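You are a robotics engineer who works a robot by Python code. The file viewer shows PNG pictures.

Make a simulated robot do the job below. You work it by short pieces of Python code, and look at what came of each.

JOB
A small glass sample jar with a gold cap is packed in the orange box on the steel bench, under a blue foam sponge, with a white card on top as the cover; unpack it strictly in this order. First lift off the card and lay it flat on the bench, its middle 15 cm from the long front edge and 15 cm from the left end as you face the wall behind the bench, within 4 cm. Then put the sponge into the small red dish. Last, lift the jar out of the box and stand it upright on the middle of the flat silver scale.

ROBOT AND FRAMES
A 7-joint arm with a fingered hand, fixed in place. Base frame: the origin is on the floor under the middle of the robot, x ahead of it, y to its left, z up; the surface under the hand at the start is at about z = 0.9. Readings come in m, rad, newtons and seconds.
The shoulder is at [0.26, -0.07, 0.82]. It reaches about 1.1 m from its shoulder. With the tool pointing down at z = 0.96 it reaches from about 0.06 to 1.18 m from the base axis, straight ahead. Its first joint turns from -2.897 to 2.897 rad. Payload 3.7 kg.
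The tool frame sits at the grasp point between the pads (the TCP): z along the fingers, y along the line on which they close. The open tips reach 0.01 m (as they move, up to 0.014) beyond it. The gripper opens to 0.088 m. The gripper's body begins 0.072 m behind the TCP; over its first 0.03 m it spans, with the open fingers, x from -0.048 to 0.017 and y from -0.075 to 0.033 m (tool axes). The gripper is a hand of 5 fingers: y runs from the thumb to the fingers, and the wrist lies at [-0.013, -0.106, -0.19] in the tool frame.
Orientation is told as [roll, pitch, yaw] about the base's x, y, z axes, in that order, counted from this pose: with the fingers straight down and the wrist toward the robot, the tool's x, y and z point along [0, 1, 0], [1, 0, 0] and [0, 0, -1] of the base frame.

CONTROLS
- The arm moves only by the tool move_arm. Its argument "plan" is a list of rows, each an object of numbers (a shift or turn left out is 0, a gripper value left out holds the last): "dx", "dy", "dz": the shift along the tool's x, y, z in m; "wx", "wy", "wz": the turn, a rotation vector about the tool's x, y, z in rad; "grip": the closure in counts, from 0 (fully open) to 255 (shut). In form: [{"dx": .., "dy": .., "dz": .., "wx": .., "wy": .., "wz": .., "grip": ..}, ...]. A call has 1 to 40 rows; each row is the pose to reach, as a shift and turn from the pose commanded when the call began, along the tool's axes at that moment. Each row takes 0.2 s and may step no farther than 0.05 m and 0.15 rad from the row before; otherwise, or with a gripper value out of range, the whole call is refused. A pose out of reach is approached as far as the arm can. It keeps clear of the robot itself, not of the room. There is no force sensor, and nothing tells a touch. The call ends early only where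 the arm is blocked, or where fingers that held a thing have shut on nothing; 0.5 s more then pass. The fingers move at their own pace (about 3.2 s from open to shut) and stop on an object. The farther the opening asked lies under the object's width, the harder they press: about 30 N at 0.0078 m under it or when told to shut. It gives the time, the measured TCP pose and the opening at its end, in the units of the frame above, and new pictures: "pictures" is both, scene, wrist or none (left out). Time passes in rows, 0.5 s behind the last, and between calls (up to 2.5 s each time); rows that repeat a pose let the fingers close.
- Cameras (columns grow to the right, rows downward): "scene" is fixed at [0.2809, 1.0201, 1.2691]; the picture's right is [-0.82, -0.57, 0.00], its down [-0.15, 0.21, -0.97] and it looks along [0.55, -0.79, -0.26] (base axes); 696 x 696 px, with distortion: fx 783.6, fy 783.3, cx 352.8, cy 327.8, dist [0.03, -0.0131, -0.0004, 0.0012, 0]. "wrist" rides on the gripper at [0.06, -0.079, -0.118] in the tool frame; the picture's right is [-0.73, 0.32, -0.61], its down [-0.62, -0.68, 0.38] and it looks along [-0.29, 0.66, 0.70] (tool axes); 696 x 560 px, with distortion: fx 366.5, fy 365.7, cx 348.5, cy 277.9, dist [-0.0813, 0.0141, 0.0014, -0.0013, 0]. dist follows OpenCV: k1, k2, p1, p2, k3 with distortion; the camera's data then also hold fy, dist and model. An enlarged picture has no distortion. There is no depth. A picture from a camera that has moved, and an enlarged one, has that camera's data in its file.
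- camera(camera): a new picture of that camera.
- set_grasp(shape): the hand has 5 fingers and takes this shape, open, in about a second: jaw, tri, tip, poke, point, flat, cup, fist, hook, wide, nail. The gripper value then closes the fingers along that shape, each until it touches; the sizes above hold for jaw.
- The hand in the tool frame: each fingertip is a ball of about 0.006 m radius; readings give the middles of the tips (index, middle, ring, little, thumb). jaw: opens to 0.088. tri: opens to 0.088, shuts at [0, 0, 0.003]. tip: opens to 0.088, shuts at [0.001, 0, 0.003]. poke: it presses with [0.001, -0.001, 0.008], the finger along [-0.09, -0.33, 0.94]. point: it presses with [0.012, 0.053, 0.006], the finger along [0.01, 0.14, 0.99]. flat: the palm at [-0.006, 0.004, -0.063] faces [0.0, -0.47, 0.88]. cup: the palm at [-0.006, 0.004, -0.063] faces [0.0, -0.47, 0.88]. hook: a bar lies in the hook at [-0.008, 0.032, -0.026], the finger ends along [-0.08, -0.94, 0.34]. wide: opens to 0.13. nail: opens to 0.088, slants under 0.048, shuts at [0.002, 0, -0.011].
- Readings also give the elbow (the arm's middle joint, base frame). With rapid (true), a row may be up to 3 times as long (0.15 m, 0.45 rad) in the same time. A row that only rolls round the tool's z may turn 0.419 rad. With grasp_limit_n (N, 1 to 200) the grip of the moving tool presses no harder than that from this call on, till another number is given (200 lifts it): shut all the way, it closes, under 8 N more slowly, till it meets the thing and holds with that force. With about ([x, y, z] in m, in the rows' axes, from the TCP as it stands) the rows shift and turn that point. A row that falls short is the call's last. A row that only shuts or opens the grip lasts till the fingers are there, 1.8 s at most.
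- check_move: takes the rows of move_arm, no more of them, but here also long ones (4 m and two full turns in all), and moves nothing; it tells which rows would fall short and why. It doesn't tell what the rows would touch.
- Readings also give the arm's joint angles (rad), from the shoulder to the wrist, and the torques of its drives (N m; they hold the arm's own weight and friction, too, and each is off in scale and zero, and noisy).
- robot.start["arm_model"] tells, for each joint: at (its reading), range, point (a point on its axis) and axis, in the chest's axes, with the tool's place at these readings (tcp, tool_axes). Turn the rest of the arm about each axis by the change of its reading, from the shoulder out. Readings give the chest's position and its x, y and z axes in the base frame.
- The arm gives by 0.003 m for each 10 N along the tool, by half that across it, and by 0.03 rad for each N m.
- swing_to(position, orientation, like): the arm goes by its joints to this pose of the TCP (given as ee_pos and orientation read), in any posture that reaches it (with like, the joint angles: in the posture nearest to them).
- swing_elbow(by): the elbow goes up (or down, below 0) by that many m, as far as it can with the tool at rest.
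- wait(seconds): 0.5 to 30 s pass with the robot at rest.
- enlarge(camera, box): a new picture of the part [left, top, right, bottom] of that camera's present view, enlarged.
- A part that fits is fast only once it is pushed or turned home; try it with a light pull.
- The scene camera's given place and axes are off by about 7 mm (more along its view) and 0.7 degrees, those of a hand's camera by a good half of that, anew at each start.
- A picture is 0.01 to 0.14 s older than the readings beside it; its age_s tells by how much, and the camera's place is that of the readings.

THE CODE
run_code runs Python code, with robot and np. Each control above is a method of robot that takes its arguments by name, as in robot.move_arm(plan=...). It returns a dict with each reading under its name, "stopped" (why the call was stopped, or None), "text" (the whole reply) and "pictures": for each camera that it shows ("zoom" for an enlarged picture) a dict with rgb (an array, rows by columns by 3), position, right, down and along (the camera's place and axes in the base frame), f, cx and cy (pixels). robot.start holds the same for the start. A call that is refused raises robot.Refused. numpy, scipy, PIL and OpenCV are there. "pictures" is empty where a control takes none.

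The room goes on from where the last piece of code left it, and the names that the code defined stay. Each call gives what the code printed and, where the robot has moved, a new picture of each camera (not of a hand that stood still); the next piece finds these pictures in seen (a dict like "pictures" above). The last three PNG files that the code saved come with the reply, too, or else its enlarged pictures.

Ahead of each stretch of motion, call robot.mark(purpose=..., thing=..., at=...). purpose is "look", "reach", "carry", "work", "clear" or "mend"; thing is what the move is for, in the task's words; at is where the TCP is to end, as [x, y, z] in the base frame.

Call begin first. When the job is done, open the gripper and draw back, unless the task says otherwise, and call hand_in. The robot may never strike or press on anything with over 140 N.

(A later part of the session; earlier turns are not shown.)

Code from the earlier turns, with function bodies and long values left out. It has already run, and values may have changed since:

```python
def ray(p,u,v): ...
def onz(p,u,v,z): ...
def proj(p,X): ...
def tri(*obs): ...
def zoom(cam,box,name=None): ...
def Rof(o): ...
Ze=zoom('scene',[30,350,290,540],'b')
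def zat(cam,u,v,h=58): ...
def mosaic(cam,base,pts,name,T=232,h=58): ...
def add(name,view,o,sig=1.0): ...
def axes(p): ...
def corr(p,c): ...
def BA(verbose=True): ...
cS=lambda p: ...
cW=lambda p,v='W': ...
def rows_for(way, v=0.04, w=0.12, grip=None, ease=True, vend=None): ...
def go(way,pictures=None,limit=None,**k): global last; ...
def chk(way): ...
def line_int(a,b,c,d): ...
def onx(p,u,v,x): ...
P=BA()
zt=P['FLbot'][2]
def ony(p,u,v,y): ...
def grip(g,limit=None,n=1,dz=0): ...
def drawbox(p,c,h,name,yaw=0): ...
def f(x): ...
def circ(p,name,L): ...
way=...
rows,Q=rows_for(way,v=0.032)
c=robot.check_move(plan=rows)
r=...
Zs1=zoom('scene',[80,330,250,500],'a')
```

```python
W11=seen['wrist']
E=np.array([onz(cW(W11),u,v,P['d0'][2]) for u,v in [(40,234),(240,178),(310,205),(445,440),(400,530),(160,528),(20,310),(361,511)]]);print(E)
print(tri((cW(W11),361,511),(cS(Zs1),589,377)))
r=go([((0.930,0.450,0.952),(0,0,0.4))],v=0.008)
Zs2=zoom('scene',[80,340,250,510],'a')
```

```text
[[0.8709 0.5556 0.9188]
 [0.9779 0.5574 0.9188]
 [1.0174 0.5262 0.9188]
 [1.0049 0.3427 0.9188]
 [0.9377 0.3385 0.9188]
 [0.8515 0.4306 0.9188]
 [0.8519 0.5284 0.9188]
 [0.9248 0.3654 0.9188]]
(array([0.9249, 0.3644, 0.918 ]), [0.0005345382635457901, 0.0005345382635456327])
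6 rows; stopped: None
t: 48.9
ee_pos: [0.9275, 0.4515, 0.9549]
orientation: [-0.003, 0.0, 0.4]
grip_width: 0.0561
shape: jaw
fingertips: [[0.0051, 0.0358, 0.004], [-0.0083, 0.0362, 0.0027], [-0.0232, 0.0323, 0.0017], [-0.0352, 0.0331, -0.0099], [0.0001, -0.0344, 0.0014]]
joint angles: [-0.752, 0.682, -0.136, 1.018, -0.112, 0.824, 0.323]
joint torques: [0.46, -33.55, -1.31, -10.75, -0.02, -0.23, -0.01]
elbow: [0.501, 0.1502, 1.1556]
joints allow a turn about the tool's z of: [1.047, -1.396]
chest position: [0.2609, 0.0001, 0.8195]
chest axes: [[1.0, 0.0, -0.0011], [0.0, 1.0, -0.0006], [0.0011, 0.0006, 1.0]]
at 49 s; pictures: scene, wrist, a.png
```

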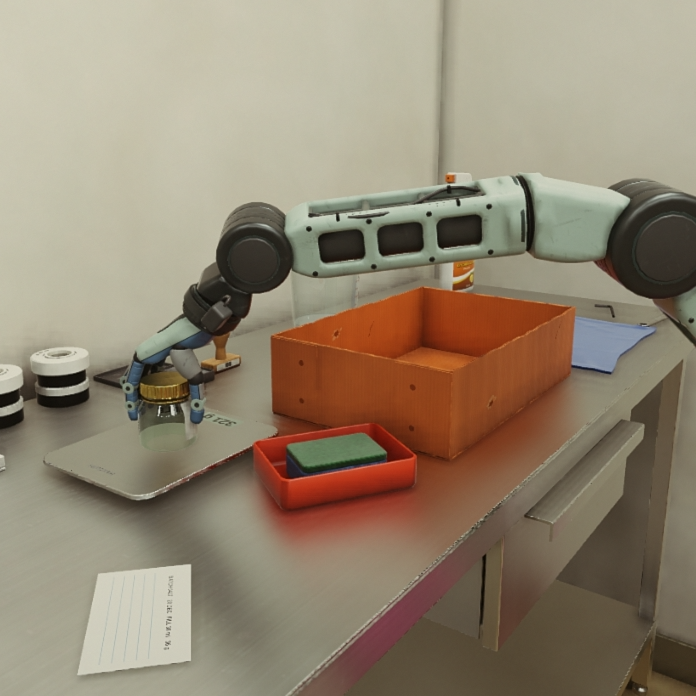

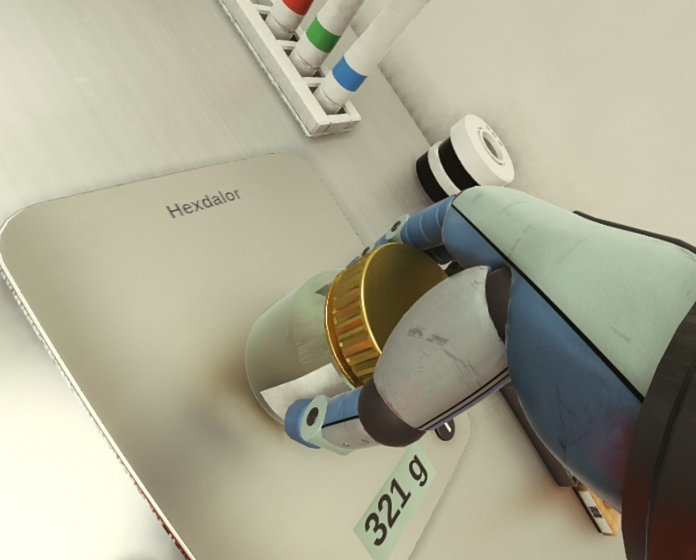

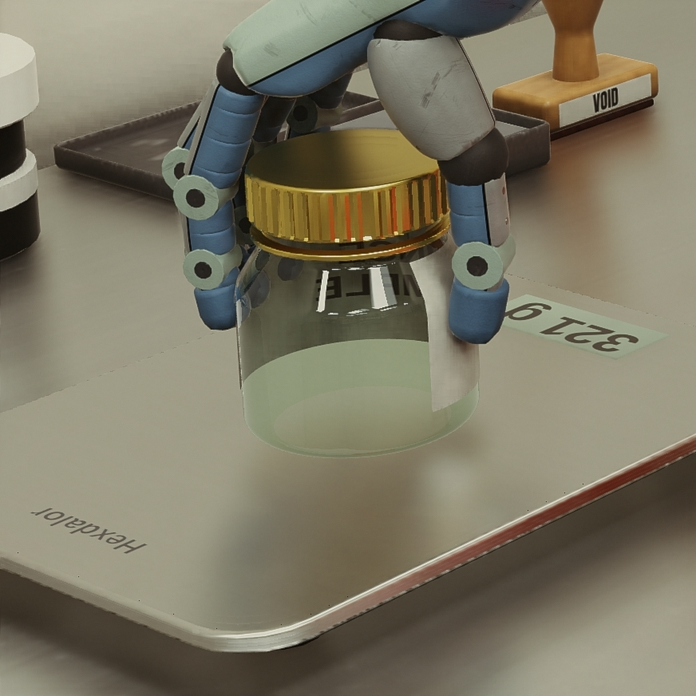

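```python
robot.mark(purpose='clear',thing='glass sample jar',at=[0.85,0.38,1.11])
r=grip(0)
if r['grip_width']>0.078:
    way=[((0.930,0.450,1.015),(0,0,0.4)),((0.91,0.433,1.065),(0,0,0.38)),((0.85,0.38,1.11),(0,0,0.3))]
    rows,Q=rows_for(way,v=0.03);c=robot.check_move(plan=rows);print(c['text'])
    if 'every row' in c['text']: r=go(way,v=0.03)
Zs3=zoom('scene',[30,310,290,570],'a')
Zs4=zoom('scene',[40,296,440,696],'b')
```

```text
None
t: 50.3
ee_pos: [0.929, 0.4504, 0.9537]
orientation: [-0.003, 0.0, 0.4]
grip_width: 0.0861
shape: jaw
fingertips: [[0.0054, 0.0497, 0.0023], [-0.0088, 0.0481, 0.0019], [-0.0231, 0.0494, 0.0002], [-0.0359, 0.0468, -0.0154], [0.0, -0.0513, 0.0013]]
joint angles: [-0.752, 0.682, -0.134, 1.018, -0.112, 0.822, 0.323]
joint torques: [0.54, -36.95, -0.98, -12.28, 0.05, -0.57, -0.02]
elbow: [0.501, 0.1502, 1.1556]
joints allow a turn about the tool's z of: [1.047, -1.396]
chest position: [0.261, 0.0001, 0.8194]
chest axes: [[1.0, 0.0, -0.0012], [0.0, 1.0, -0.0006], [0.0012, 0.0006, 1.0]]
every row is in reach
fingertips at the last pose, as now bent (base frame): [[0.894, 0.4, 1.11], [0.898, 0.386, 1.109], [0.903, 0.373, 1.112], [0.904, 0.36, 1.127], [0.8, 0.366, 1.111]]
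10 rows; stopped: None
t: 52.7
ee_pos: [0.8486, 0.3819, 1.1138]
orientation: [0.001, 0.0, 0.305]
grip_width: 0.0869
shape: jaw
fingertips: [[0.0046, 0.0492, 0.0038], [-0.0092, 0.0492, 0.0028], [-0.0238, 0.0513, 0.0002], [-0.036, 0.0469, -0.0155], [0.0, -0.0513, 0.0013]]
joint angles: [-0.796, 0.421, -0.171, 1.073, -0.162, 1.045, 0.394]
joint torques: [1.16, -28.77, -0.95, -12.42, 0.06, -0.47, -0.04]
elbow: [0.4224, 0.0878, 1.2299]
joints allow a turn about the tool's z of: [1.222, -1.745]
chest position: [0.2609, -0.0, 0.8195]
chest axes: [[1.0, 0.0, -0.0011], [0.0, 1.0, -0.0004], [0.0011, 0.0004, 1.0]]
at 53 s; pictures: scene, wrist, a.png, b.png
```

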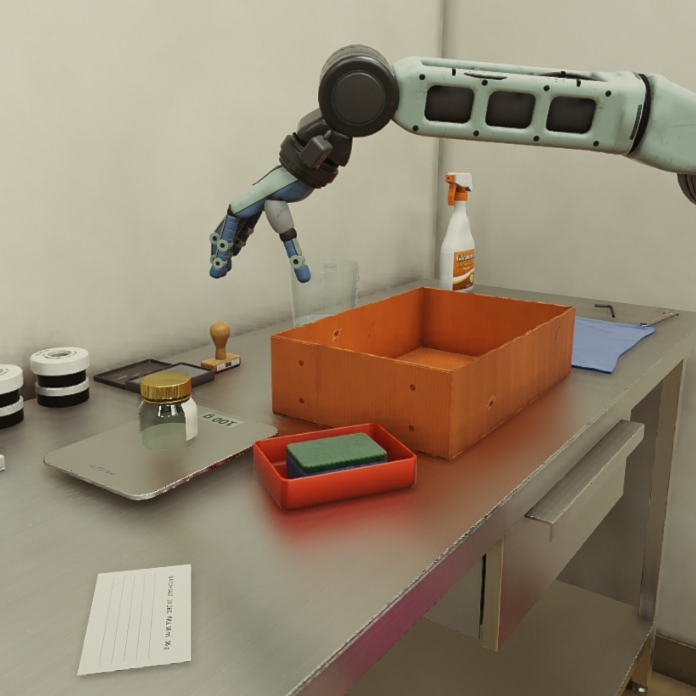

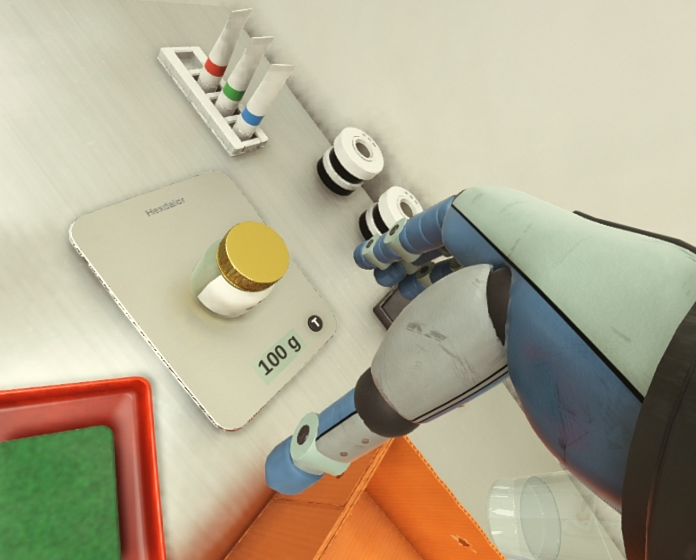

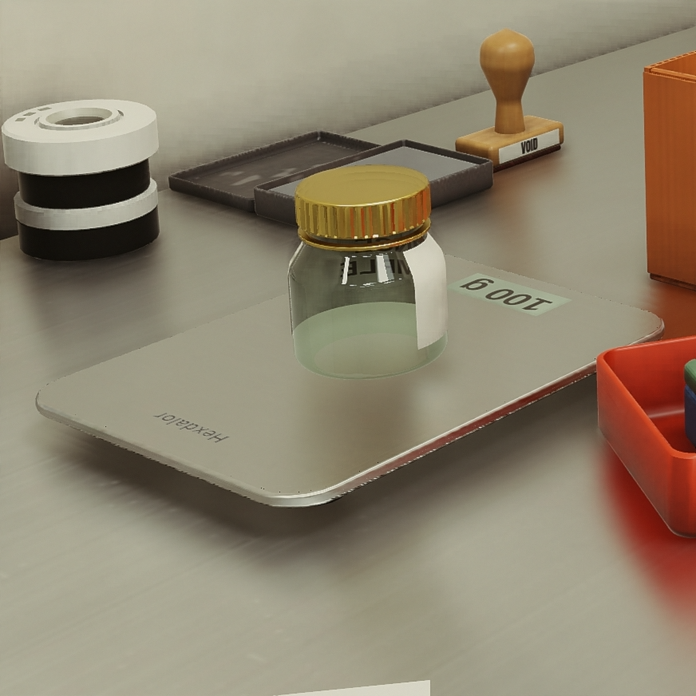

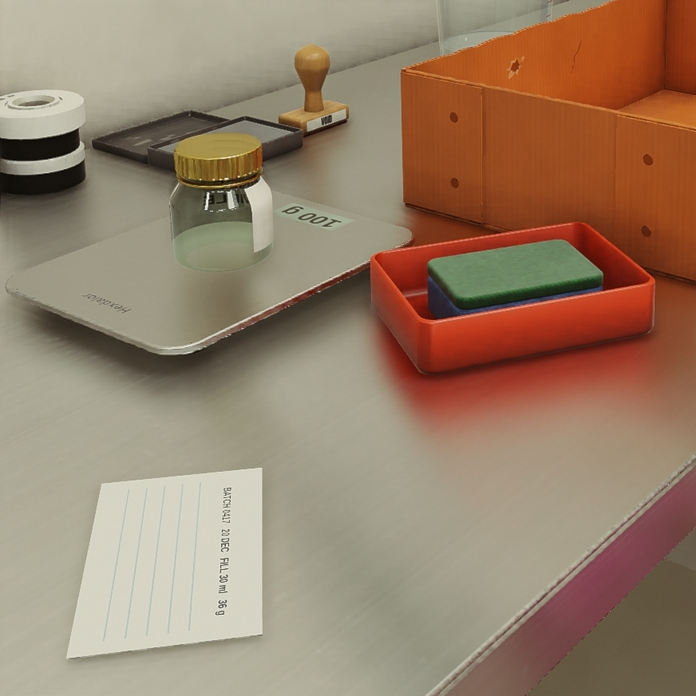

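```python
C=np.array([onz(cS(Zs4),u,v,zt+0.001) for u,v in [(101,483),(262,468),(262,633),(67,657)]]).mean(0);print('card',C,'front',C[0]-0.575,'left',0.816-C[1])
print('jar cap',tri((cS(Zs3),362,186),(cW(seen['wrist']),257,252)),'scale middle (0.933,0.449)')
print('dish corner shift',onz(cS(Zs3),597,356,0.935)-onz(cS(Ze),601,346,0.935))
```

```text
card [0.7247 0.6656 0.9027] front 0.14966915590242813 left 0.15041795423173887
jar cap (array([0.9299, 0.4468, 0.9936]), [0.0003336254433491443, 0.000333625443349148]) scale middle (0.933,0.449)
dish corner shift [ 0.0036 -0.002   0.    ]
at 53 s; pictures: none, as the robot has not moved
```

Request:
hand_in()

```text
Handed in.
```

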